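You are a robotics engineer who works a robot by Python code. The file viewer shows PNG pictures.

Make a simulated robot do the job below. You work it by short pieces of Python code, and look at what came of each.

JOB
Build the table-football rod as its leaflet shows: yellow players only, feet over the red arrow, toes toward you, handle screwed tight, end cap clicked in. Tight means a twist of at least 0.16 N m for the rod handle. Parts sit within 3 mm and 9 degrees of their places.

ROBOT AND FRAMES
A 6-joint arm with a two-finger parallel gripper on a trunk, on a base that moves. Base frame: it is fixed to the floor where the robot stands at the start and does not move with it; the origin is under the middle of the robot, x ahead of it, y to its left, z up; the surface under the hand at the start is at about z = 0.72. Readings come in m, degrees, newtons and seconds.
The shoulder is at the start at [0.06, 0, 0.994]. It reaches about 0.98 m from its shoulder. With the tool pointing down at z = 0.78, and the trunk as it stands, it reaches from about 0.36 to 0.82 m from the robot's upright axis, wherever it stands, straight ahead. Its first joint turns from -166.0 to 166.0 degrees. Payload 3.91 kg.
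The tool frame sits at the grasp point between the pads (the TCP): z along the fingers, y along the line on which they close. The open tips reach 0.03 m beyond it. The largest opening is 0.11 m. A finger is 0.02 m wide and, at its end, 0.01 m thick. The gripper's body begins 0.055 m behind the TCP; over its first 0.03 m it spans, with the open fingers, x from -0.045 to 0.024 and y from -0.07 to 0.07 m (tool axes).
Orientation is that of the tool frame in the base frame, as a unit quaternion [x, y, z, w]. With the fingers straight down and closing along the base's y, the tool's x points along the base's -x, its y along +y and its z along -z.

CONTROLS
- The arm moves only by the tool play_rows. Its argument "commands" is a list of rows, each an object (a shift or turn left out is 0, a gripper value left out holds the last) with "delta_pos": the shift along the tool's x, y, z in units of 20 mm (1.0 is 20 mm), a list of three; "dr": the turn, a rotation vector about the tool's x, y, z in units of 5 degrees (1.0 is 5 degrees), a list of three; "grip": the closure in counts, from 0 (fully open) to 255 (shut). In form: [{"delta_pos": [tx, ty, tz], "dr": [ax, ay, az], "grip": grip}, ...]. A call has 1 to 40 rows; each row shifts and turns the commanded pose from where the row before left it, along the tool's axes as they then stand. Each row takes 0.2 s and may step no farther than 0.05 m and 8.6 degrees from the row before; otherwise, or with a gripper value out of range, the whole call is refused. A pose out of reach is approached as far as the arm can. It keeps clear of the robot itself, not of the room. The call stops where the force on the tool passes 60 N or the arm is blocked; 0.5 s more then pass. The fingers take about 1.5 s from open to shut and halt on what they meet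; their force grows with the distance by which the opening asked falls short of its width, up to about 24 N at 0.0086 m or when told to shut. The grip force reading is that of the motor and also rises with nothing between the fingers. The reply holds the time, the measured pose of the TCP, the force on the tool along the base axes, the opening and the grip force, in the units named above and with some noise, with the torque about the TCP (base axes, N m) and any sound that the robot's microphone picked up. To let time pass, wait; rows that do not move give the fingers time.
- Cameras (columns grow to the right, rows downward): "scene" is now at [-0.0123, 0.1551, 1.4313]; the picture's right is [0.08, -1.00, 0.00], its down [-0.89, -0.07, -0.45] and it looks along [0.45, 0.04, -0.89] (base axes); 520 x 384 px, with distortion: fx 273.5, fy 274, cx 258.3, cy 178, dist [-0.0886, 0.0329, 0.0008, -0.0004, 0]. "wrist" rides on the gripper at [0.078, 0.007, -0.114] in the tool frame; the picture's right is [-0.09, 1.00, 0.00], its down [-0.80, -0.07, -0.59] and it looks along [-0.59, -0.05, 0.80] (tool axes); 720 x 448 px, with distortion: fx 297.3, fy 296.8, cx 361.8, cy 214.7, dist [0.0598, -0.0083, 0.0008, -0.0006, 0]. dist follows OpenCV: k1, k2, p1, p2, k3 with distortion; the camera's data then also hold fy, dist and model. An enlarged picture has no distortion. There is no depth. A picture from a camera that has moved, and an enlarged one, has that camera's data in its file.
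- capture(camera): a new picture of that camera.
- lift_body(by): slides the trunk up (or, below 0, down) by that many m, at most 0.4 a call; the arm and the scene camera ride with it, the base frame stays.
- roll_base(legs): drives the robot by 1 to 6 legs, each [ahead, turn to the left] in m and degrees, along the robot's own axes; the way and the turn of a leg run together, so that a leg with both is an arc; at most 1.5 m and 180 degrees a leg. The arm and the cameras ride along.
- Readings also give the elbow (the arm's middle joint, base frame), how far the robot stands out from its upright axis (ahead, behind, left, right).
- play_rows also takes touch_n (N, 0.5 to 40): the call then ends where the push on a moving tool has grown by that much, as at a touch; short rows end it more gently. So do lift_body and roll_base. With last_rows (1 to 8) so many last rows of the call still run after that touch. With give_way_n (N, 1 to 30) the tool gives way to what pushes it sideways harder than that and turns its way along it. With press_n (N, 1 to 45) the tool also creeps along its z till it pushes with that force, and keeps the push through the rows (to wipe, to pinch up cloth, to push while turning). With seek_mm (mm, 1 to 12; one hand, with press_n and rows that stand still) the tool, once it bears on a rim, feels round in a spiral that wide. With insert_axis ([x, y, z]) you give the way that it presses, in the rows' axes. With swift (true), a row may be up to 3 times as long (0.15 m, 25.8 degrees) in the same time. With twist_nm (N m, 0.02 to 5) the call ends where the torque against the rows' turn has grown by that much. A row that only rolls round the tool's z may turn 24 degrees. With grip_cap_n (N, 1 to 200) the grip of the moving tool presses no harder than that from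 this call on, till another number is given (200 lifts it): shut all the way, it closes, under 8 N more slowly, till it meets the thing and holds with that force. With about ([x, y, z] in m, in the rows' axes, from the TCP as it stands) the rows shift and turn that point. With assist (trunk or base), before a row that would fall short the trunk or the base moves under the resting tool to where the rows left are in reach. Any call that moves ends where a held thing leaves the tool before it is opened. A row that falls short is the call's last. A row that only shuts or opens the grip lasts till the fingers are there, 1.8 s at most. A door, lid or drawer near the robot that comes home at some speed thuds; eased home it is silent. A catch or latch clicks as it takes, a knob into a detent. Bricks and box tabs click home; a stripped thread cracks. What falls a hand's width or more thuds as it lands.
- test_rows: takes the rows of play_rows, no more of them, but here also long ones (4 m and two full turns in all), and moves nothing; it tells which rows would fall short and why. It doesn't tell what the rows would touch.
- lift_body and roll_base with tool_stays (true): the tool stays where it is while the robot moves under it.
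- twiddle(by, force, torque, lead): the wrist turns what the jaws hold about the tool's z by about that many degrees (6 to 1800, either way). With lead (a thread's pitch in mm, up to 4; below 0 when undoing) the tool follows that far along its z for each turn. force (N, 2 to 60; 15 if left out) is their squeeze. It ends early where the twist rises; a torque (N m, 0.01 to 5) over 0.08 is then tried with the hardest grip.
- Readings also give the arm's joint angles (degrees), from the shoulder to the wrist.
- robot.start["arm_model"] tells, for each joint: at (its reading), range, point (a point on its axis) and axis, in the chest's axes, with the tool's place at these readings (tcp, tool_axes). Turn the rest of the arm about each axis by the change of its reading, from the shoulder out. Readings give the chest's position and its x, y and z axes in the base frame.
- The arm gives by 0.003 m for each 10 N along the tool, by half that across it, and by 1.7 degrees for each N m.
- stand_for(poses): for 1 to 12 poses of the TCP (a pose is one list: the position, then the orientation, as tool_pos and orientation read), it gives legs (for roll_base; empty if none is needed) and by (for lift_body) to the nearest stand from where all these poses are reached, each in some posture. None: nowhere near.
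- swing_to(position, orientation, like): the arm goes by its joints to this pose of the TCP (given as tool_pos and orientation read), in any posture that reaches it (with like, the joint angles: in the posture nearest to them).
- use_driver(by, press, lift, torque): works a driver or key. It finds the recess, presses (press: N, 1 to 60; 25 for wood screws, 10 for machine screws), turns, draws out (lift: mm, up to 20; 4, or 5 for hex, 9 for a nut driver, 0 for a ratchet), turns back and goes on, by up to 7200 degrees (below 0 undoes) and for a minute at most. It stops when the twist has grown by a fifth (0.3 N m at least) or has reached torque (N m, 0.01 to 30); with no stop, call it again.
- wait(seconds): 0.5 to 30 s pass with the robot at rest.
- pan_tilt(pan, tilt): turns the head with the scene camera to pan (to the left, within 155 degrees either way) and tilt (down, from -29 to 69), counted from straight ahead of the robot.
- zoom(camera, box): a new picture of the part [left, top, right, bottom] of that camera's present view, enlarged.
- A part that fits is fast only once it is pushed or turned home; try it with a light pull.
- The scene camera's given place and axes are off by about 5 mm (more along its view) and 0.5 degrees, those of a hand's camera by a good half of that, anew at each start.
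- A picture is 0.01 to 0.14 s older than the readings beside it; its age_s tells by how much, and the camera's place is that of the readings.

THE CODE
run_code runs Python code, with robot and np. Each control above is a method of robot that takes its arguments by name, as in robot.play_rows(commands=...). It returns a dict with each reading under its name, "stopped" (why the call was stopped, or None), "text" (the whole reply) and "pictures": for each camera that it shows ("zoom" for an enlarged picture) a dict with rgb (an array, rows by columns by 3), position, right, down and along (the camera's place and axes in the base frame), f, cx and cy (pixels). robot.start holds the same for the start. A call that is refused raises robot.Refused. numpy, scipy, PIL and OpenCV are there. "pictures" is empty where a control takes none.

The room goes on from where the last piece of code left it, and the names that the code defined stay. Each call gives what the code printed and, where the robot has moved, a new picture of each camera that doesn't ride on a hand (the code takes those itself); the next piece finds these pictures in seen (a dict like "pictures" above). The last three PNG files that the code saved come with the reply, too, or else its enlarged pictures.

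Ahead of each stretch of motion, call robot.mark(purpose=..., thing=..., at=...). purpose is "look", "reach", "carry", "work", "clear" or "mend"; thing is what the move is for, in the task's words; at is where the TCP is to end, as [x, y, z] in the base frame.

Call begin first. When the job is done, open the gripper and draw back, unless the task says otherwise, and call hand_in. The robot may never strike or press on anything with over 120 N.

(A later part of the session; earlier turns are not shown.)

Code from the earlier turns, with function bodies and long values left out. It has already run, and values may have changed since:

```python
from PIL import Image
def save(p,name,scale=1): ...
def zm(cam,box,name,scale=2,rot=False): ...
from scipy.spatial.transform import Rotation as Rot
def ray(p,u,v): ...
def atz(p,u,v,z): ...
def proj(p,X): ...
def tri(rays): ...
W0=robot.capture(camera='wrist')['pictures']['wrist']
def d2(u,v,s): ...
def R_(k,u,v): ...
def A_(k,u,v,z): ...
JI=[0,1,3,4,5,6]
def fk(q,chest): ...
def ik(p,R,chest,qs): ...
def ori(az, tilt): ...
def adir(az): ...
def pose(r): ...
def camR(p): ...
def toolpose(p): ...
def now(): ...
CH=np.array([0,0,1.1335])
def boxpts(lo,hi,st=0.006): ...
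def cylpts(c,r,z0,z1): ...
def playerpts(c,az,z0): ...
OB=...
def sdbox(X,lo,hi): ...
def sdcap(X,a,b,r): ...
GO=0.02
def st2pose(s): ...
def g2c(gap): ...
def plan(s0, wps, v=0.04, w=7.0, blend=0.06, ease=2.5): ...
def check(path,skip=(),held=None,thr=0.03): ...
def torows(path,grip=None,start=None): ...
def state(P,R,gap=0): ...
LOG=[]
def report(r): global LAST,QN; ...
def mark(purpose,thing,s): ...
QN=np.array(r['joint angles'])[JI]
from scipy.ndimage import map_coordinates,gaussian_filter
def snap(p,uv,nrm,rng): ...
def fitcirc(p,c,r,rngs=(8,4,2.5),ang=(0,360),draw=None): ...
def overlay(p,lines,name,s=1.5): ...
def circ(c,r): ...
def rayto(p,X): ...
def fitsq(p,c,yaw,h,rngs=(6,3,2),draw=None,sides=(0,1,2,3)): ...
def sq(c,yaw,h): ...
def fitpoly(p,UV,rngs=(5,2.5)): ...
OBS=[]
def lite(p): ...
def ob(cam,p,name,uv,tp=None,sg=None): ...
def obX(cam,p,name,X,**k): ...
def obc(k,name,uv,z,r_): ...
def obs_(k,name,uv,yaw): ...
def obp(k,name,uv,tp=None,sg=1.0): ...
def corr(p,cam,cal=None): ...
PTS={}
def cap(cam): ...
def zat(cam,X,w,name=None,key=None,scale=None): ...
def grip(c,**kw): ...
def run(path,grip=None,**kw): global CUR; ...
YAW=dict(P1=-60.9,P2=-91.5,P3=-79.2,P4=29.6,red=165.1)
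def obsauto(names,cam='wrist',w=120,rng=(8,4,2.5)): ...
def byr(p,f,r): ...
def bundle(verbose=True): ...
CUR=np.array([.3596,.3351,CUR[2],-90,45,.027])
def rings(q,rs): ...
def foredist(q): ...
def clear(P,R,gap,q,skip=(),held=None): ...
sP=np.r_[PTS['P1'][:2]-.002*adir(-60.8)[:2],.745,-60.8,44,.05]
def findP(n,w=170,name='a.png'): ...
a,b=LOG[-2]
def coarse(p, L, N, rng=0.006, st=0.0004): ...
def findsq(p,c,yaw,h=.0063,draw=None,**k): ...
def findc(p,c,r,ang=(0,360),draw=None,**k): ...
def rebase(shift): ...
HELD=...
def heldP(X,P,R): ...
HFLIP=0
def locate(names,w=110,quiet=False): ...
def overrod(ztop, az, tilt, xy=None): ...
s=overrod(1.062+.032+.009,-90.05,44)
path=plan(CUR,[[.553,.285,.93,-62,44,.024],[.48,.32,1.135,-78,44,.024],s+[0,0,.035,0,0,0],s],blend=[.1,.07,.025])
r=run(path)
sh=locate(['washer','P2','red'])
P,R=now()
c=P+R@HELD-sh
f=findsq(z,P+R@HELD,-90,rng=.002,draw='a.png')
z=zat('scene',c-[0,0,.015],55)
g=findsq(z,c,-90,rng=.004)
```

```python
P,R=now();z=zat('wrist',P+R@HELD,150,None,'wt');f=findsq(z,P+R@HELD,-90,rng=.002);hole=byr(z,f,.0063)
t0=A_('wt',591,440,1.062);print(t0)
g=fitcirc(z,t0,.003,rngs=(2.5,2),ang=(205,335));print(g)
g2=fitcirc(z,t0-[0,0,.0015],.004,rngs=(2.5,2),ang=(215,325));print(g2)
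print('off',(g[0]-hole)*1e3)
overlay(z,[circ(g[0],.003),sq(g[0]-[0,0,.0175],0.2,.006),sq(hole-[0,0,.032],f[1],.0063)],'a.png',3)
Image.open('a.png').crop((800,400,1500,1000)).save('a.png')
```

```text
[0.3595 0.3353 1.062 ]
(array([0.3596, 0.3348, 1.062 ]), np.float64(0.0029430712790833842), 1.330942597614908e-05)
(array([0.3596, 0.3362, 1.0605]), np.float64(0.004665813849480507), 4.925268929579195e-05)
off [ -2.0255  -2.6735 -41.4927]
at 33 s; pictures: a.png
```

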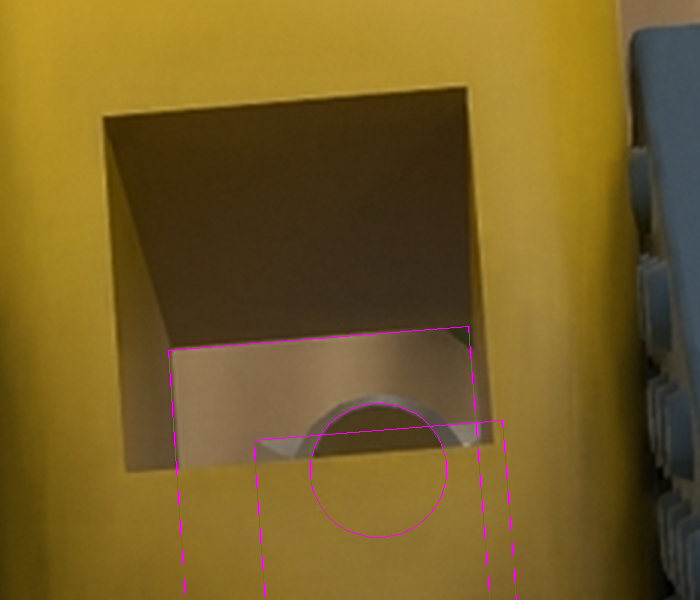

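```python
def studoff(kind,name='a.png',ang=None,guess=None):
    P,R=now();c=P+R@HELD;st=state(P,R);z=zat('wrist',c,125,None,'wt')
    if kind=='P': f=findsq(z,c,st[3],rng=.0016);hole=byr(z,f,.0063);L=[sq(hole,f[1],.0063),sq(hole-[0,0,.032],f[1],.0063)]
    else: f=findc(z,c,.0089,rng=.0016);hole=byr(z,f,.0089);L=[circ(hole,.0089),circ(hole-[0,0,kind],.0089)]
    ang=ang or (-80,80);ang=(st[3]+ang[0],st[3]+ang[1])
    if guess is None: g=findc(z,np.r_[hole[:2],1.062],.003,ang=ang,rng=.003,st=.0002)
    else: g=fitcirc(z,A_('wt',*guess,1.062),.003,rngs=(3,2),ang=ang)
    overlay(z,L+[circ(g[0],.003),sq(g[0]-[0,0,.0175],0.2,.006)],name)
    print('hole',hole,'yaw/r',np.round(f[1],4),'stud',g[0],round(g[1],5),'off mm',(g[0]-hole)*1e3,'held',R.T@(hole-P));return g[0]-hole
d=g[0]-hole
s1=CUR+[d[0],d[1],-.004,0,0,0];s=CUR+[d[0],d[1],-.0205,0,0,0]
mark('carry','yellow player 1',[.359,.337,.794,-90,44,0])
r=run(plan(CUR,[s1,s],v=.005,blend=.002,ease=1),touch_n=8)
d=studoff('P')
```

```text
t 34.9 stopped None | G [  0.3598   0.3376   1.0751 -90.1981  43.9045   0.0238] roll 0.14 F [0.1, -0.1, -0.3] M [0.04, 0.0, 0.01] ff 23.7 chest z 1.1331 ["joints allow a turn about the tool's z of: [190.0, -140.0]"]
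   err mm/deg [ 2.88  3.11  1.08 -0.15 -0.1 ]
hole [0.3599 0.3341 1.0839] yaw/r -89.9057 stud [0.3599 0.334  1.062 ] 0.00301 off mm [  0.0248  -0.0352 -21.8622] held [ 0.0086 -0.0001  0.0162]
at 35 s; pictures: scene, a.png
```

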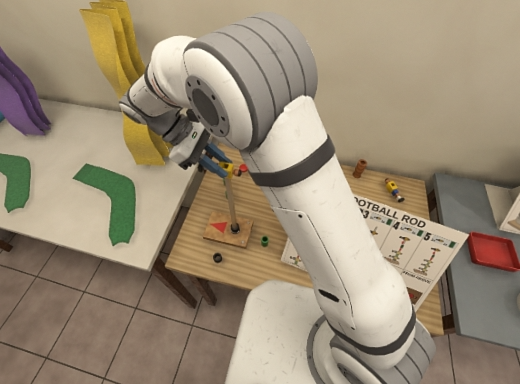

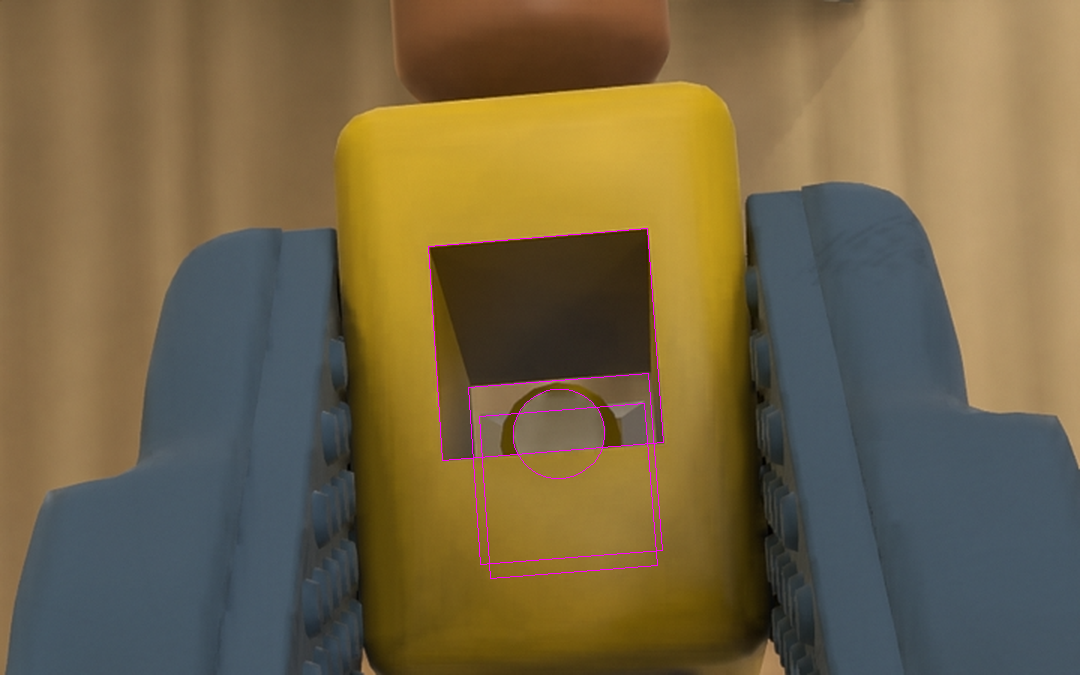

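```python
CUR[:2]+=[.0027,.0033]
def slide(d,enter,ztop,comp=(.0008,0),tn=10,seat_n=5):
    s1=CUR+[d[0],d[1],-.002,0,0,0];s=CUR+[d[0],d[1],-enter,0,0,0]
    r=run(plan(CUR,[s1,s],v=.005,blend=.001,ease=1),touch_n=tn)
    if r['stopped']: CUR[:2]=s[:2];CUR[3:5]=s[3:5];return False
    zs=overrod(ztop,s[3],s[4])[2];k=(s[2]-zs)/.25
    s=s+[comp[0]*k,comp[1]*k,0,0,0,0];s[2]=zs+.007
    if CUR[2]-s[2]>.004:
        r=run(plan(CUR,[s],v=.018))
        if r['stopped']: return False
    s[2]=zs-.005
    r=run(plan(CUR,[s],v=.003,ease=1),touch_n=seat_n);CUR[:2]=s[:2];CUR[3:5]=s[3:5]
    P,R=now();print('top of part',P+R@HELD,'expected',ztop);return True
s=CUR.copy();s[2]=.7935;check(plan(CUR,[s]))
ok=slide([0,0],.025,.802)
P,R=now();zat('wrist',P+R@HELD,200,'a.png');zat('scene',P+R@HELD,70,'b.png');
```

```text
9 rows; q range [-59.  37.  88. -23.  68. -23.] [-59.  65.  95. -21.  90. -15.] max step [0.1 4.5 1.8 0.4 3.9 1.5]
    rod (0.003, 'fing', [0.36, 0.338, 0.794])
    rod/arm (0.01, 'cam', [0.36, 0.338, 0.794])
    stack (0.009, 'fing', [0.36, 0.338, 0.794])
t 36.5 stopped None | G [  0.3607   0.3375   1.0493 -90.0849  43.8352   0.0238] roll 0.12 F [0.6, 0.5, -0.2] M [0.02, 0.01, -0.01] ff 24.4 chest z 1.1331 ["joints allow a turn about the tool's z of: [190.0, -150.0]"]
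   err mm/deg [ 1.1  -0.29  0.24 -0.03 -0.16]
t 40.1 stopped None | G [  0.3603   0.338    0.802  -90.0926  43.8236   0.0238] roll 0.11 F [-0.2, -0.2, -0.7] M [-0.02, 0.01, -0.01] ff 24.0 chest z 1.1331 ["joints allow a turn about the tool's z of: [180.0, -150.0]"]
   err mm/deg [-0.1   0.24  1.43 -0.04 -0.18]
t 41.6 stopped stopped in row 5: the force on the tool changed by as much as was asked; the commanded pose now lies on the row's line, as far along as the tool got | G [  0.3602   0.3374   0.7949 -90.1183  43.9027   0.0238] roll 0.07 F [-0.9, 0.9, 1.3] M [0.01, -0.03, 0.02] ff 24.3 chest z 1.133 ["joints allow a turn about the tool's z of: [180.0, -150.0]", "stopped in row 5: the force on the tool changed by as much as was asked; the commanded pose now lies on the row's line, as far along as the tool got"]
top of part [0.3603 0.3337 0.8034] expected 0.802
at 42 s; pictures: scene, a.png, b.png
```

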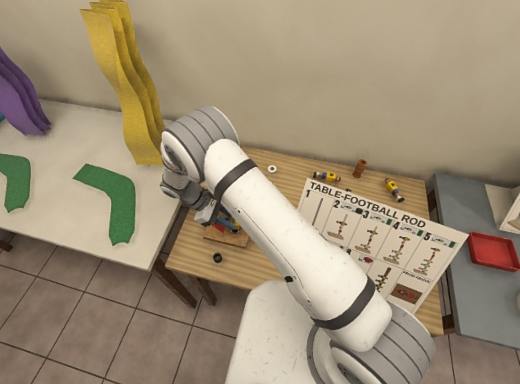

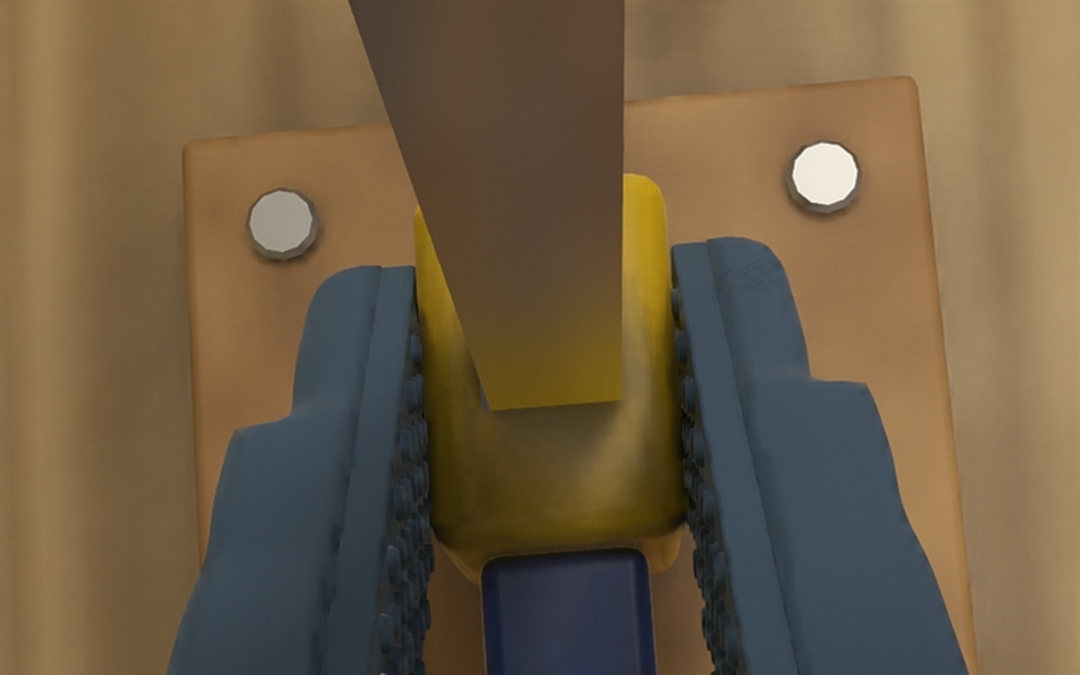

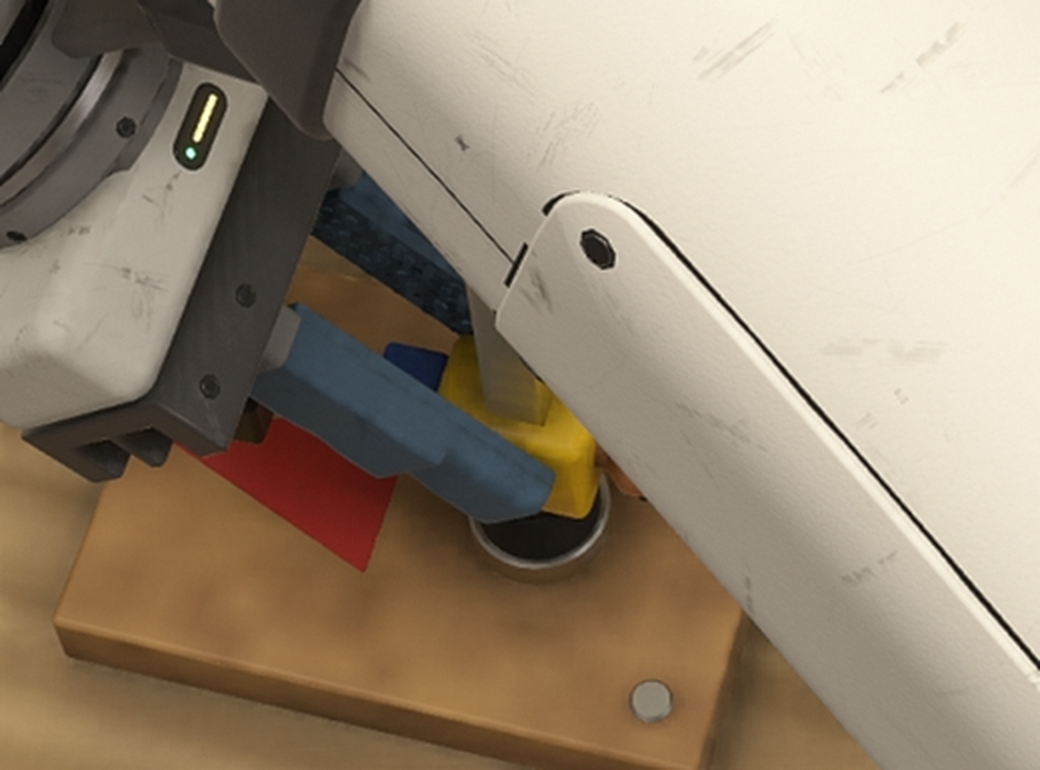

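```python
RODXY=np.array([.3598,.334]);PTS['top']=np.r_[RODXY,1.062]
def setstack(nP,ztop):
    OB['stack']=np.vstack([cylpts(RODXY,.013,.74,ztop)]+[playerpts(RODXY,-90,.77+.07*i) for i in range(nP)])
OB['rod']=cylpts(RODXY,.006,.74,1.062)
z=corr(W0,'w');print('G2',atz(z,634,61,.759))
PTS['G2']=np.array([.4875,.3985,.759])
def scan(c,zg,azs,tilt,gap,skip):
    for az in azs:
        s=np.r_[c[:2],zg,az,tilt,gap];P,R=st2pose(s);qs=np.array([-np.degrees(np.arctan2(P[1],P[0]-.06)),60,85,0,60,0]);qs[5]=-((az+qs[0])%360-180)*(.5 if tilt>20 else 1)
        q,e=ik(P,R,CH,qs);cl=clear(P,R,gap,q,skip)
        print(az,q.round(0),round(e,3),[(n,round(d,3),k) for n,(d,k) in sorted(cl.items(),key=lambda t:t[1][0]) if '/' not in n][:4])
for n,nP in (('G1',1),('G1',3),('G2',1),('G3',2)):
    setstack(nP,.802+.07*(nP-1));print(n,nP)
    scan(PTS[n],.752,range(-200,-150,10) if n=='G1' else range(-200,-40,20),45,.046,[n])
setstack(1,.803)
```

```text
G2 [0.4872 0.3973 0.759 ]
G1 1
-200 [-22.  64. 107.  37.  51.   7.] 0.0 [('back', -0.006, 'wrist'), ('leaf', -0.003, 'body'), ('block', 0.022, 'fing'), ('stack', 0.03, 'fing')]
-190 [-25.  65. 104.  30.  54.   7.] 0.0 [('leaf', 0.007, 'body'), ('back', 0.008, 'body2'), ('block', 0.022, 'fing'), ('stack', 0.028, 'fing')]
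-180 [-27.  66. 102.  23.  56.   7.] 0.0 [('leaf', 0.017, 'body'), ('block', 0.022, 'fing'), ('stack', 0.024, 'body'), ('back', 0.029, 'body2')]
-170 [-30.  66.  99.  17.  59.   6.] 0.0 [('stack', 0.013, 'body'), ('block', 0.02, 'fing'), ('rod', 0.025, 'body'), ('leaf', 0.028, 'body')]
-160 [-33.  67.  98.  11.  60.   4.] 0.0 [('stack', 0.002, 'body'), ('rod', 0.017, 'body'), ('block', 0.019, 'fing'), ('leaf', 0.031, 'fing')]
G1 3
-200 [-22.  64. 107.  37.  51.   7.] 0.0 [('back', -0.006, 'wrist'), ('leaf', -0.003, 'body'), ('block', 0.022, 'fing'), ('stack', 0.03, 'fing')]
-190 [-25.  65. 104.  30.  54.   7.] 0.0 [('leaf', 0.007, 'body'), ('back', 0.008, 'body2'), ('block', 0.022, 'fing'), ('stack', 0.028, 'fing')]
-180 [-27.  66. 102.  23.  56.   7.] 0.0 [('leaf', 0.017, 'body'), ('block', 0.022, 'fing'), ('stack', 0.024, 'body'), ('back', 0.029, 'body2')]
-170 [-30.  66.  99.  17.  59.   6.] 0.0 [('stack', 0.013, 'body'), ('block', 0.02, 'fing'), ('rod', 0.025, 'body'), ('leaf', 0.028, 'body')]
-160 [-33.  67.  98.  11.  60.   4.] 0.0 [('stack', 0.002, 'body'), ('rod', 0.017, 'body'), ('block', 0.019, 'fing'), ('leaf', 0.031, 'fing')]
G2 1
-200 [-31.  80.  59.  34.  76.  32.] 0.0 [('G3', 0.004, 'fing'), ('cap', 0.045, 'body'), ('block', 0.054, 'fing'), ('ltab', 0.075, 'body')]
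-180 [-34.  87.  43.  23.  90.  25.] 0.0 [('G3', 0.013, 'fing'), ('cap', 0.046, 'body'), ('rod', 0.052, 'up'), ('ltab', 0.056, 'body')]
-160 [-38.  94.  27.  13. 102.  16.] 0.0 [('rod', 0.014, 'up'), ('G3', 0.018, 'body'), ('ltab', 0.025, 'body'), ('cap', 0.037, 'body')]
-140 [-42. 101.  11.   2. 112.   2.] 0.002 [('rod', -0.016, 'elb'), ('ltab', 0.003, 'body2'), ('G3', 0.016, 'fing'), ('cap', 0.035, 'body')]
-120 [-47.  97.  21. -10. 106. -12.] 0.0 [('rod', -0.049, 'elb'), ('ltab', -0.002, 'body2'), ('G3', 0.009, 'fing'), ('block', 0.044, 'fing')]
-100 [-51.  89.  39. -20.  94. -23.] 0.0 [('rod', -0.027, 'elb'), ('ltab', 0.0, 'body2'), ('G3', 0.002, 'fing'), ('cloth', 0.035, 'wrist')]
-80 [-54.  82.  54. -31.  80. -30.] 0.0 [('ltab', -0.001, 'body2'), ('G3', 0.007, 'fing'), ('rod', 0.016, 'elb'), ('cloth', 0.038, 'wrist')]
-60 [-57.  76.  69. -43.  67. -34.] 0.0 [('ltab', -0.003, 'body2'), ('G3', 0.014, 'fing'), ('stack', 0.03, 'body'), ('block', 0.033, 'body')]
G3 2
-200 [-30.  93.  29.  33.  91.  41.] 0.0 [('G2', 0.019, 'fing'), ('cap', 0.031, 'body'), ('wall', 0.033, 'wrist'), ('back', 0.043, 'up')]
-180 [-33. 100.  11.  24. 103.  32.] 0.019 [('wall', 0.024, 'wrist'), ('G2', 0.029, 'fing'), ('back', 0.03, 'up'), ('leaf', 0.031, 'up')]
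-160 [-37. 100.  11.  13. 105.  17.] 0.036 [('ltab', 0.002, 'body'), ('rod', 0.026, 'up'), ('cap', 0.032, 'body'), ('wall', 0.033, 'wrist')]
-140 [-41.  99.  11.   1. 106.   1.] 0.042 [('ltab', -0.008, 'body2'), ('rod', -0.006, 'elb'), ('G2', 0.032, 'fing'), ('cap', 0.034, 'fing')]
-120 [-45. 100.  11. -12. 106. -15.] 0.037 [('rod', -0.038, 'elb'), ('ltab', -0.011, 'body'), ('G2', 0.023, 'fing'), ('cloth', 0.03, 'wrist')]
-100 [-49. 100.  11. -23. 103. -30.] 0.022 [('rod', -0.055, 'elb'), ('ltab', -0.009, 'body2'), ('cloth', 0.012, 'wrist'), ('G2', 0.014, 'fing')]
-80 [-52.  96.  23. -32.  94. -41.] 0.0 [('rod', -0.031, 'elb'), ('ltab', -0.009, 'body2'), ('cloth', 0.011, 'wrist'), ('G2', 0.014, 'fing')]
-60 [-54.  83.  52. -42.  73. -42.] 0.0 [('ltab', -0.011, 'body'), ('G2', 0.009, 'fing'), ('rod', 0.013, 'elb'), ('cloth', 0.032, 'wrist')]
at 42 s; pictures: none, as the robot has not moved
```

```python
sG=np.r_[.3438,.229,.751,-177,45,.046]
s0=CUR.copy();s0[5]=.046
path=plan(s0,[[.361,.385,.845,-92,44,.046],[.43,.375,.86,-125,45,.046],[.425,.245,.85,-172,45,.046],sG+[0,0,.07,0,0,0],sG+[0,0,.04,0,0,0]],v=.03,blend=[.03,.05,.05,.03])
check(np.vstack([path,sG]))
```

```text
19 rows; q range [-60.  57.  68. -22.  57. -15.] [-28.  67. 105.  21.  89.  10.] max step [3.1 5.4 6.3 3.3 5.2 3. ]
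    leaf (0.006, 'body', [0.344, 0.229, 0.801])
    back (0.029, 'body', [0.352, 0.231, 0.821])
    rod (0.016, 'fing', [0.361, 0.345, 0.803])
    rod/arm (0.019, 'cam', [0.361, 0.345, 0.803])
    block (0.02, 'fing', [0.344, 0.229, 0.751])
    G1 (0.008, 'fing', [0.344, 0.229, 0.751])
    stack (0.006, 'fing', [0.361, 0.345, 0.803])
    stack/arm (0.021, 'body', [0.344, 0.229, 0.751])
at 42 s; pictures: none, as the robot has not moved
```

```python
sG=np.r_[.3438,.229,.751,-171,45,.046]
path=plan(s0,[[.361,.385,.845,-92,44,.046],[.43,.375,.86,-122,45,.046],[.425,.245,.84,-168,45,.046],sG+[0.02,0.004,.055,0,0,0],sG+[0,0,.03,0,0,0]],v=.03,blend=[.03,.05,.05,.03])
check(np.vstack([path,sG]))
mark('clear','yellow player 1',path[3]);grip(g2c(.046))
mark('reach','green spacer 1',sG);r=run(path)
def seeG(n,name='a.png'):
    z=zat('wrist',PTS[n],170);f=findc(z,PTS[n],.0089,draw=name);c=byr(z,f,.0089);g=state(*now());print(n,f,c,'from G mm',(f[0]-g[:3])*1e3);return f[0]-g[:3]
d=seeG('G1');zat('scene',[.36,.3,.8],110,'b.png');
```

```text
19 rows; q range [-60.  60.  69. -22.  58. -16.] [-29.  67. 102.  17.  89.   8.] max step [3.  4.  5.2 3.1 4.8 2.8]
    leaf (0.016, 'body', [0.344, 0.229, 0.781])
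    rod (0.016, 'fing', [0.361, 0.345, 0.802])
    rod/arm (0.019, 'cam', [0.361, 0.345, 0.802])
    block (0.019, 'fing', [0.344, 0.229, 0.751])
    G1 (0.008, 'fing', [0.344, 0.229, 0.751])
    stack (0.006, 'fing', [0.361, 0.345, 0.802])
    stack/arm (0.014, 'body', [0.344, 0.229, 0.751])
t 42.3 stopped None | G [  0.3604   0.3368   0.7946 -90.1835  43.9744   0.0463] roll 0.05 F [-1.2, -0.2, -0.1] M [0.0, 0.02, 0.03] ff 0.1 chest z 1.1331 ['mean force: [-0.21, 0.42, 0.61]', "joints allow a turn about the tool's z of: [180.0, -150.0]"]
t 46.3 stopped None | G [   0.3417    0.2297    0.7799 -170.6499   45.1758    0.0463] roll 0.2 F [-0.3, 0.5, -1.1] M [0.05, 0.03, 0.01] ff 0.2 chest z 1.1331 ["joints allow a turn about the tool's z of: [160.0, -170.0]"]
   err mm/deg [-2.13  0.75 -1.12  0.35  0.18]
G1 (array([0.3431, 0.2293, 0.7591]), np.float64(0.008842715428862977), 9.945726856652043e-07) [0.3428 0.2293 0.758 ] from G mm [  1.4165  -0.4211 -20.7573]
at 46 s; pictures: scene, a.png, b.png
```

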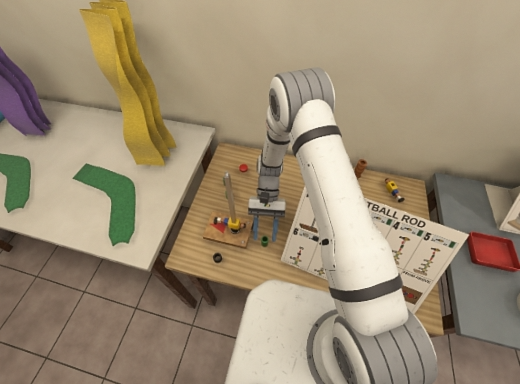

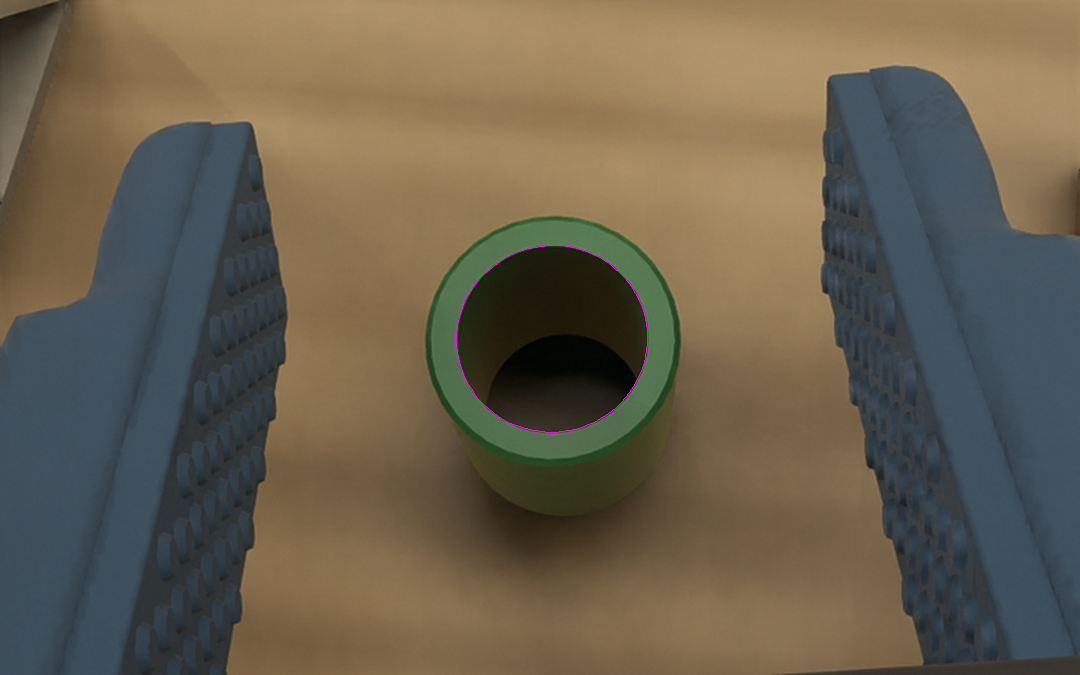

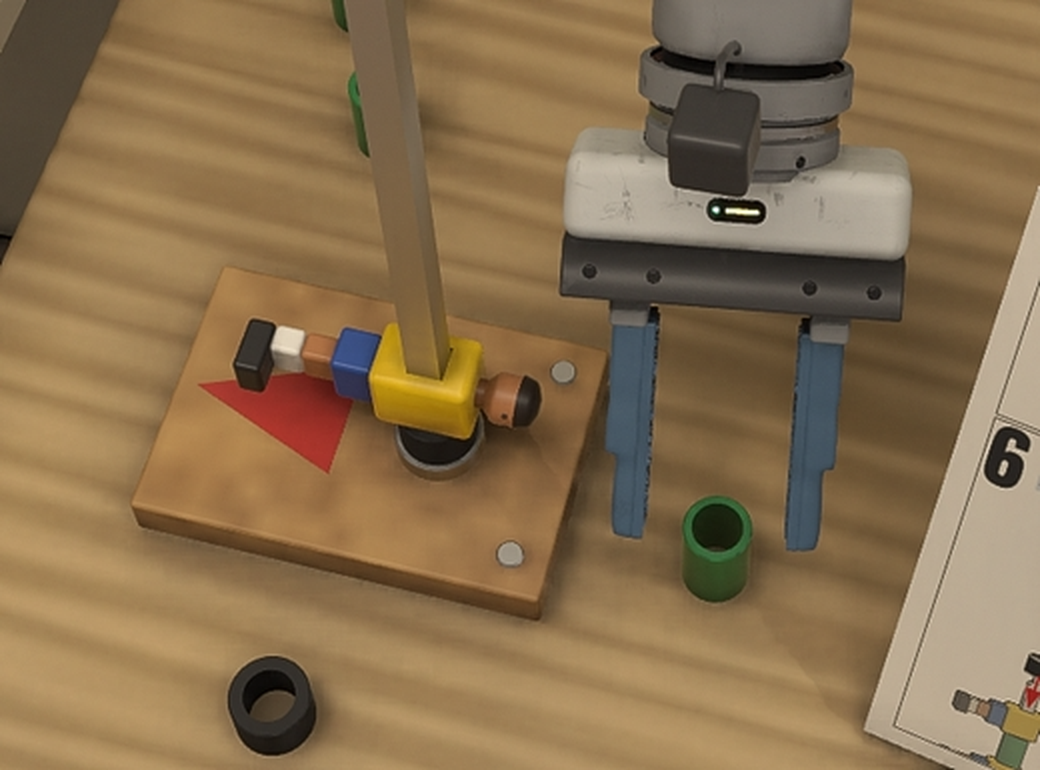

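```python
def clear(P,R,gap,q,skip=(),held=None):
    pts=fk(q,CH)[2];out={};hw=max(.058,gap/2+.016)
    for n,X in OB.items():
        if n in skip: continue
        T=(X-P)@R;Ta=T.copy();Ta[:,1]=np.abs(Ta[:,1])
        ds=dict(fing=np.minimum(sdbox(Ta,[-.01,gap/2,0],[.01,gap/2+.01,.03]),sdbox(Ta,[-.012,gap/2,-.055],[.012,gap/2+.016,.005])),body=sdbox(T,[-.045,-hw,-.085],[.024,hw,-.055]),body2=sdbox(T,[-.045,-.058,-.125],[.03,.058,-.085]),
          cam=np.linalg.norm(T-[.086,.005,-.125],axis=1)-.025,wrist=sdcap(T,np.array([0,0,-.15]),np.array([0,0,-.205]),.05),fore=sdcap(X,pts[4],pts[3],.042),elb=sdcap(X,pts[3],pts[2],.055),up=sdcap(X,pts[1],pts[2],.07))
        if held is not None: ds['held']=held(X,P,R)
        k=min(ds,key=lambda k:ds[k].min());out[n]=(float(ds[k].min()),k)
        if n in('rod','stack'):
            for k in('fing','held'): ds.pop(k,None)
            k=min(ds,key=lambda k:ds[k].min());out[n+'/arm']=(float(ds[k].min()),k)
    return out
def heldC(h,r):
    def f(X,P,R):
        D=X-(P+R@HELD);q=np.stack([np.hypot(D[:,0],D[:,1])-r,np.abs(D[:,2]+h/2)-h/2],1);return np.linalg.norm(np.maximum(q,0),axis=1)+np.minimum(q.max(1),0)
    return f
def takeRing(n,d,zg,name='b.png'):
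    global HELD
    s=CUR+[d[0],d[1],0,0,0,0];s[2]=zg
    r=run(plan(CUR,[s],v=.014,ease=2))
    assert not r['stopped'] and abs(r['contact_force'][2])<4
    r=grip(255)
    z=zat('wrist',PTS[n],150);f=findc(z,PTS[n],.0089,draw=name);P,R=now();HELD=R.T@(byr(z,f,.0089)-P);print(f,HELD);OB.pop(n,None);return r
r=takeRing('G1',d,.750)
assert .021<r['finger_gap']<.025
s=overrod(1.062+.038+.008,-140,45)
path=plan(CUR,[[.35,.232,.80,-170,45,.024],[.385,.245,.95,-165,45,.024],[.39,.27,1.14,-150,45,.024],s+[0,0,.03,0,0,0],s],blend=[.03,.08,.05,.02])
check(path,held=heldC(.038,.012))
```

```text
t 47.4 stopped None | G [   0.3447    0.2295    0.7494 -171.1672   45.1771    0.0463] roll 0.22 F [0.6, -0.3, -0.1] M [-0.01, -0.02, -0.04] ff 0.1 chest z 1.1331 ["joints allow a turn about the tool's z of: [160.0, -170.0]"]
   err mm/deg [-0.47  0.96 -0.62 -0.17  0.18]
t 48.4 stopped None | G [   0.345     0.2295    0.7491 -171.1811   45.1832    0.0225] roll 0.22 F [0.1, 0.4, 0.8] M [-0.03, 0.02, -0.04] ff 23.8 chest z 1.1331 ['mean force: [0.07, 0.09, -0.04]', "joints allow a turn about the tool's z of: [160.0, -170.0]"]
(array([0.3432, 0.2291, 0.7591]), np.float64(0.008879151583494978), 1.7595306768146066e-06) [ 0.0083 -0.0001  0.0145]
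14 rows; q range [-46.  33.  84.   4.  59.   5.] [-30.  65. 102.  17. 105.   9.] max step [5.  4.4 3.8 1.3 5.2 1. ]
    leaf (0.028, 'body', [0.35, 0.232, 0.793])
    rod (0.008, 'held', [0.361, 0.335, 1.098])
    stack (0.027, 'body', [0.347, 0.23, 0.764])
    stack/arm (0.027, 'body', [0.347, 0.23, 0.764])
at 48 s; pictures: scene, b.png
```

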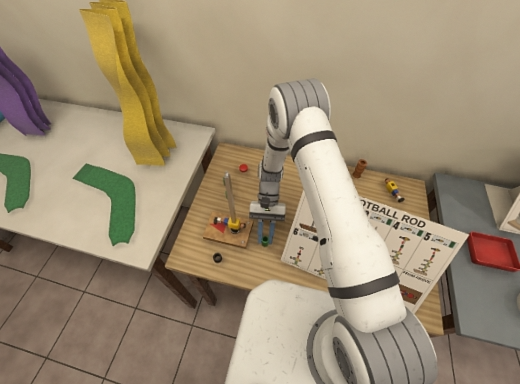

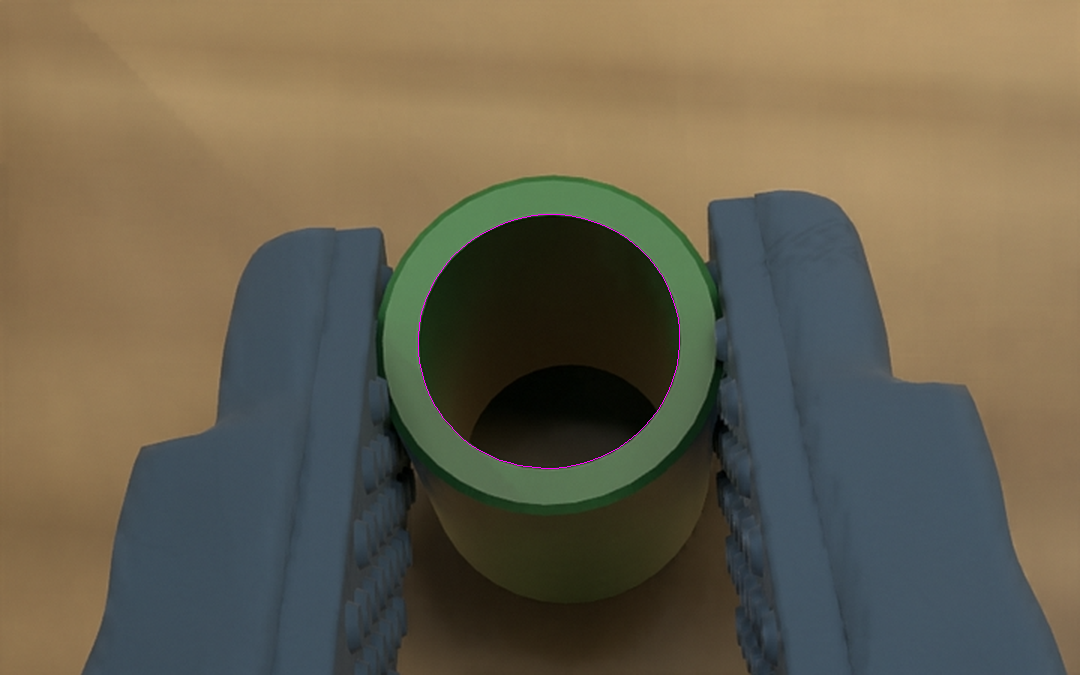

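```python
EFIX=None;ERRS=[]
def run(path,grip=None,**kw):
    global CUR,EFIX
    start=st2pose(CUR)
    if EFIX is not None: start=(start[0],Rot.from_rotvec(np.radians(EFIX)).as_matrix()@start[1]);EFIX=None
    for i in range(0,len(path),40):
        r=robot.play_rows(commands=torows(path[i:i+40],grip,start),**kw);start=st2pose(path[i:i+40][-1])
        if r['stopped']: break
    CUR=np.array(path[-1],float);report(r);P,R=now()
    s=state(P,R,CUR[5]);s[3]=CUR[3]+(s[3]-CUR[3]+180)%360-180
    if r['stopped']: CUR=s
    else:
        E=np.degrees(Rot.from_matrix(R@st2pose(CUR)[1].T).as_rotvec());ERRS.append(np.r_[(s-CUR)[:3]*1e3,E]);print('   err mm/deg',ERRS[-1].round(2))
    return r
def report(r):
    global QN,LAST
    LAST=r;QN=np.array(r['joint angles'])[JI];P,R=now();LOG.append((r['tool_pos'],P))
    extra=[l for l in r['text'].split('\n') if l.split(':')[0] not in ('time_s','tool_pos','orientation','contact_force','moment','finger_gap','finger_force','joint angles','elbow','trunk travel left (down, up)','robot x, y, heading','stands out','chest position','chest axes','head pan, tilt') and not l.startswith('joints allow')]
    print('t',r['time_s'],'| G',state(P,R,r['finger_gap']),'F',r['contact_force'],'M',r['moment'],'ff',r['finger_force'],'chest',r['chest position'][2],extra)
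EFIX=np.array([.12,.18,-.1])
s2=overrod(1.062+.038-.008,-140,45)
path=np.vstack([path,plan(s,[s2],v=.006,ease=1)])
s3=overrod(.84,-140,45);check(plan(s2,[s3]))
mark('carry','green spacer 1',s3);r=run(path)
d=studoff(.038)
```

```text
9 rows; q range [-46.  40.  83.   4.  78.   3.] [-46.  63.  88.   4.  99.   5.] max step [16.3 26.7 13.2 13.  40.2  0.9]
    rod (0.005, 'fing', [0.361, 0.335, 1.07])
    rod/arm (0.013, 'cam', [0.361, 0.335, 0.843])
    stack (0.011, 'fing', [0.361, 0.335, 0.83])
t 52.5 | G [   0.3593    0.3366    1.082  -139.9468   44.7374    0.0225] F [1.2, 0.4, -0.1] M [0.0, 0.02, -0.03] ff 23.8 chest 1.1331 []
   err mm/deg [-1.98  1.28 -0.31  0.26 -0.13  0.05]
hole [0.3578 0.3353 1.0917] yaw/r 0.0089 stud [0.3591 0.3346 1.062 ] 0.0039 off mm [  1.2933  -0.6805 -29.6954] held [ 0.0082 -0.0001  0.0145]
at 52 s; pictures: scene, a.png
```

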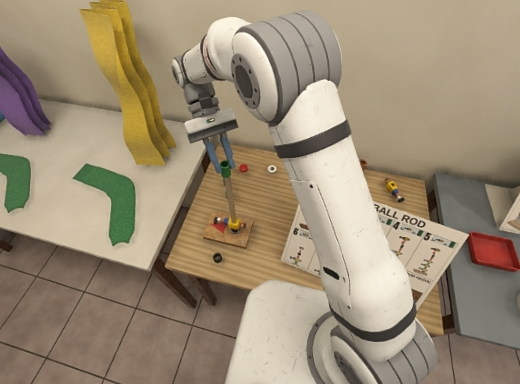

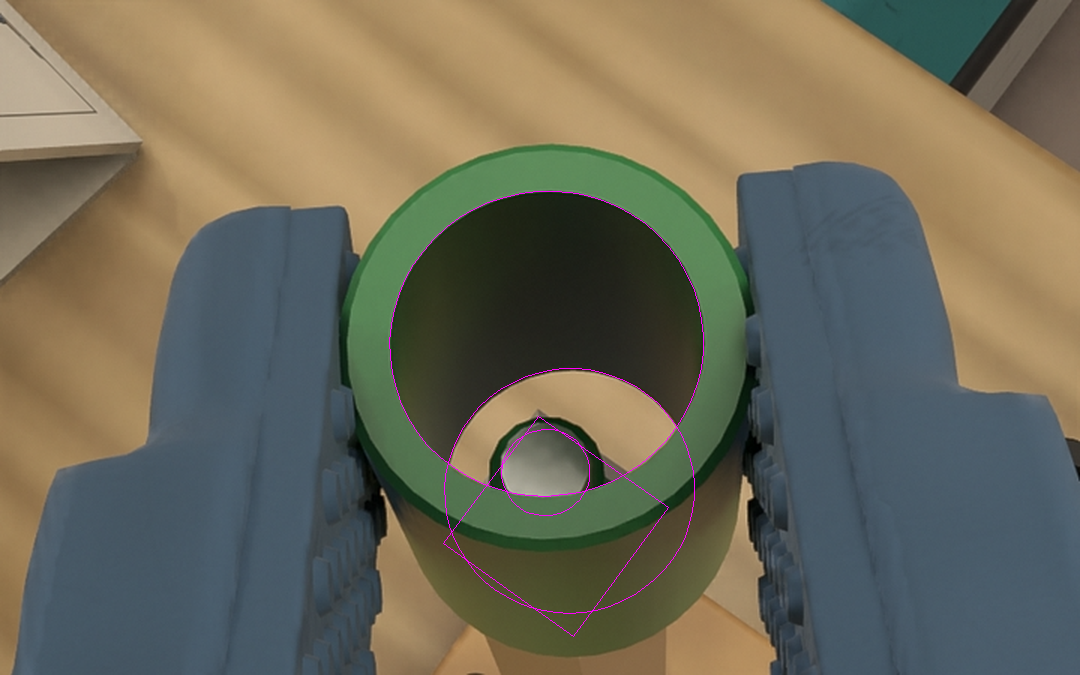

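```python
ok=slide([0,-.0003],.027,.8405,comp=(0,0),tn=12)
P,R=now();zat('wrist',P+R@HELD,200,'a.png');zat('scene',P+R@HELD,70,'b.png');
```

```text
t 54.3 | G [   0.3601    0.3373    1.0537 -140.0115   44.6611    0.0225] F [0.0, -0.9, -0.1] M [-0.05, -0.01, 0.0] ff 24.2 chest 1.1331 []
   err mm/deg [-1.22  2.27 -1.55  0.24 -0.24 -0.01]
t 57.6 | G [   0.3607    0.3349    0.8353 -140.0243   44.746     0.0225] F [-0.7, 1.2, -0.4] M [-0.02, 0.0, -0.01] ff 24.1 chest 1.133 []
   err mm/deg [-0.61 -0.14 -2.5   0.2  -0.17 -0.02]
t 59.1 | G [   0.362     0.3347    0.8307 -140.017    44.6955    0.0225] F [-0.2, -0.5, 1.1] M [-0.07, 0.01, 0.0] ff 24.2 chest 1.133 ["stopped in row 5: the force on the tool changed by as much as was asked; the commanded pose now lies on the row's line, as far along as the tool got"]
top of part [0.3605 0.3333 0.8404] expected 0.8405
at 59 s; pictures: scene, a.png, b.png
```

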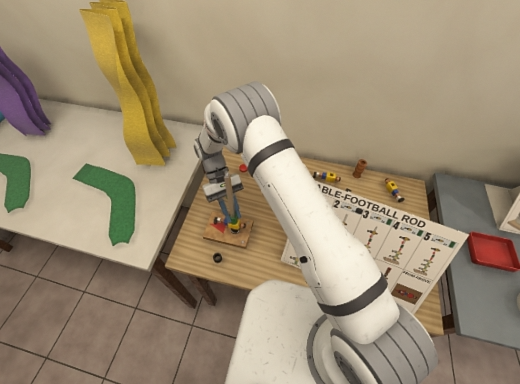

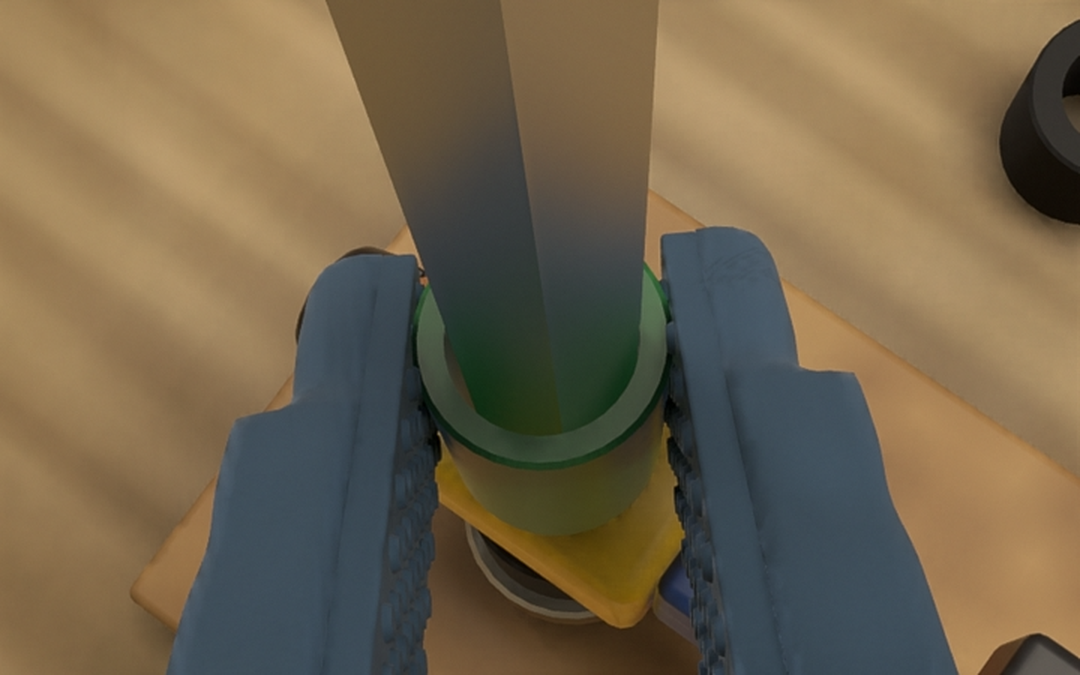

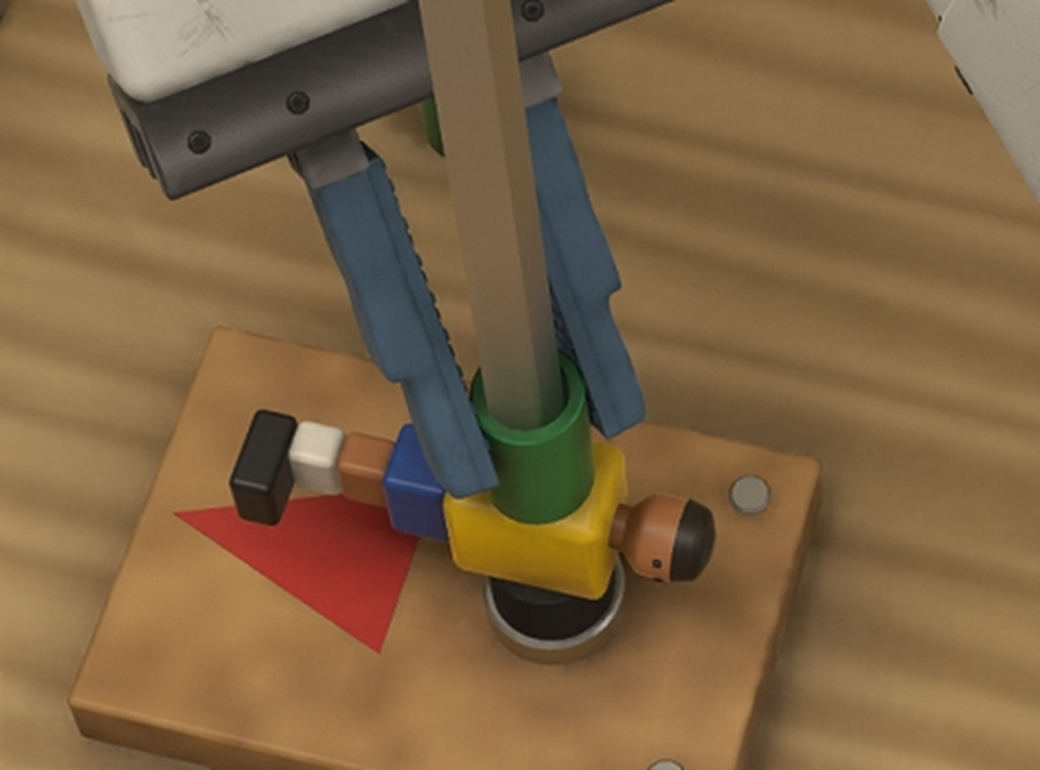

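```python
setstack(1,.84)
PTS['P2'][:2]=.6605,.041
sP=np.r_[PTS['P2'][:2]-.002*adir(-91.3)[:2],.745,-91.3,45,.05]
s0=CUR.copy();s0[5]=.046
path=plan(s0,[[.395,.363,.85,-138,45,.046],[.53,.29,.86,-112,45,.05],sP+[-.005,.02,.09,0,0,0],sP+[0,0,.035,0,0,0]],v=.035,blend=[.025,.08,.04])
check(np.vstack([path,sP]),thr=.05)
scan(PTS['P4'],.745,[29.6],45,.05,['P4']);scan(PTS['P3'],.745,[-79.2,100.8],45,.05,['P3'])
```

```text
18 rows; q range [-46.  64.  65. -48.  63. -38.] [-18.  77.  81.   4.  89.   3.] max step [2.6 4.4 5.4 4.9 4.2 5. ]
    rod (0.017, 'fing', [0.369, 0.342, 0.835])
    rod/arm (0.023, 'cam', [0.369, 0.342, 0.835])
    P2 (0.003, 'fing', [0.661, 0.043, 0.745])
    red (0.045, 'fing', [0.661, 0.043, 0.745])
    stack (0.01, 'fing', [0.369, 0.342, 0.835])
29.6 [ 30.  69.  92. 101.  38.  27.] 0.0 [('P3', 0.012, 'body'), ('rtab', 0.029, 'body2'), ('wall', 0.075, 'fing'), ('leaf', 0.079, 'fore')]
-79.2 [  2.  65. 108. -96.  44. -10.] 0.0 [('back', 0.031, 'body2'), ('P4', 0.032, 'fing'), ('red', 0.04, 'body'), ('leaf', 0.047, 'fore')]
100.8 [32. 74. 75. 34. 68. 23.] 0.0 [('P4', 0.016, 'fing'), ('rtab', 0.023, 'body2'), ('back', 0.084, 'fing'), ('leaf', 0.105, 'fore')]
at 59 s; pictures: none, as the robot has not moved
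```

```python
mark('clear','green spacer 1',path[2]);grip(g2c(.046))
mark('reach','yellow player 2',sP);r=run(path,'path')
def seeP(n,name='a.png'):
    z=zat('wrist',PTS[n],200);f=findsq(z,PTS[n],YAW[n],draw=name);g=state(*now());print(n,f,'from G mm',(f[0]-g[:3])*1e3,'dyaw',(f[1]-g[3]+180)%360-180);return f[0]-g[:3],(f[1]-g[3]+180)%360-180
d,dy=seeP('P2');save(cap('wrist'),'b.png',1.5)
for n in ('P3','P4','red'):
    z=zat('wrist',PTS[n],120);print(n,proj(cap('wrist'),PTS[n]))
```

```text
t 59.9 | G [   0.3622    0.3348    0.8304 -140.0175   44.7105    0.0466] F [-0.4, 0.2, 0.0] M [-0.02, -0.01, 0.02] ff 0.0 chest 1.1331 ['mean force: [-0.13, -0.04, 0.34]']
t 63.6 | G [  0.662    0.0459   0.781  -91.6921  44.9254   0.0494] F [0.4, -0.3, 0.2] M [-0.01, 0.0, 0.01] ff 0.1 chest 1.1331 []
   err mm/deg [ 1.43  2.86  1.01  0.08  0.13 -0.39]
P2 (array([0.6608, 0.0429, 0.7531]), np.float64(-91.26946472954025), np.float64(0.006304833495118322), 2.142889377074273e-06) from G mm [ -1.1742  -3.0032 -27.9578] dyaw 0.4226464883009555
P3 [[ 507.1458 -143.7961]]
P4 [[ 326.2168 -137.1537]]
red [[544.1884  74.899 ]]
at 64 s; pictures: scene, a.png, b.png
```

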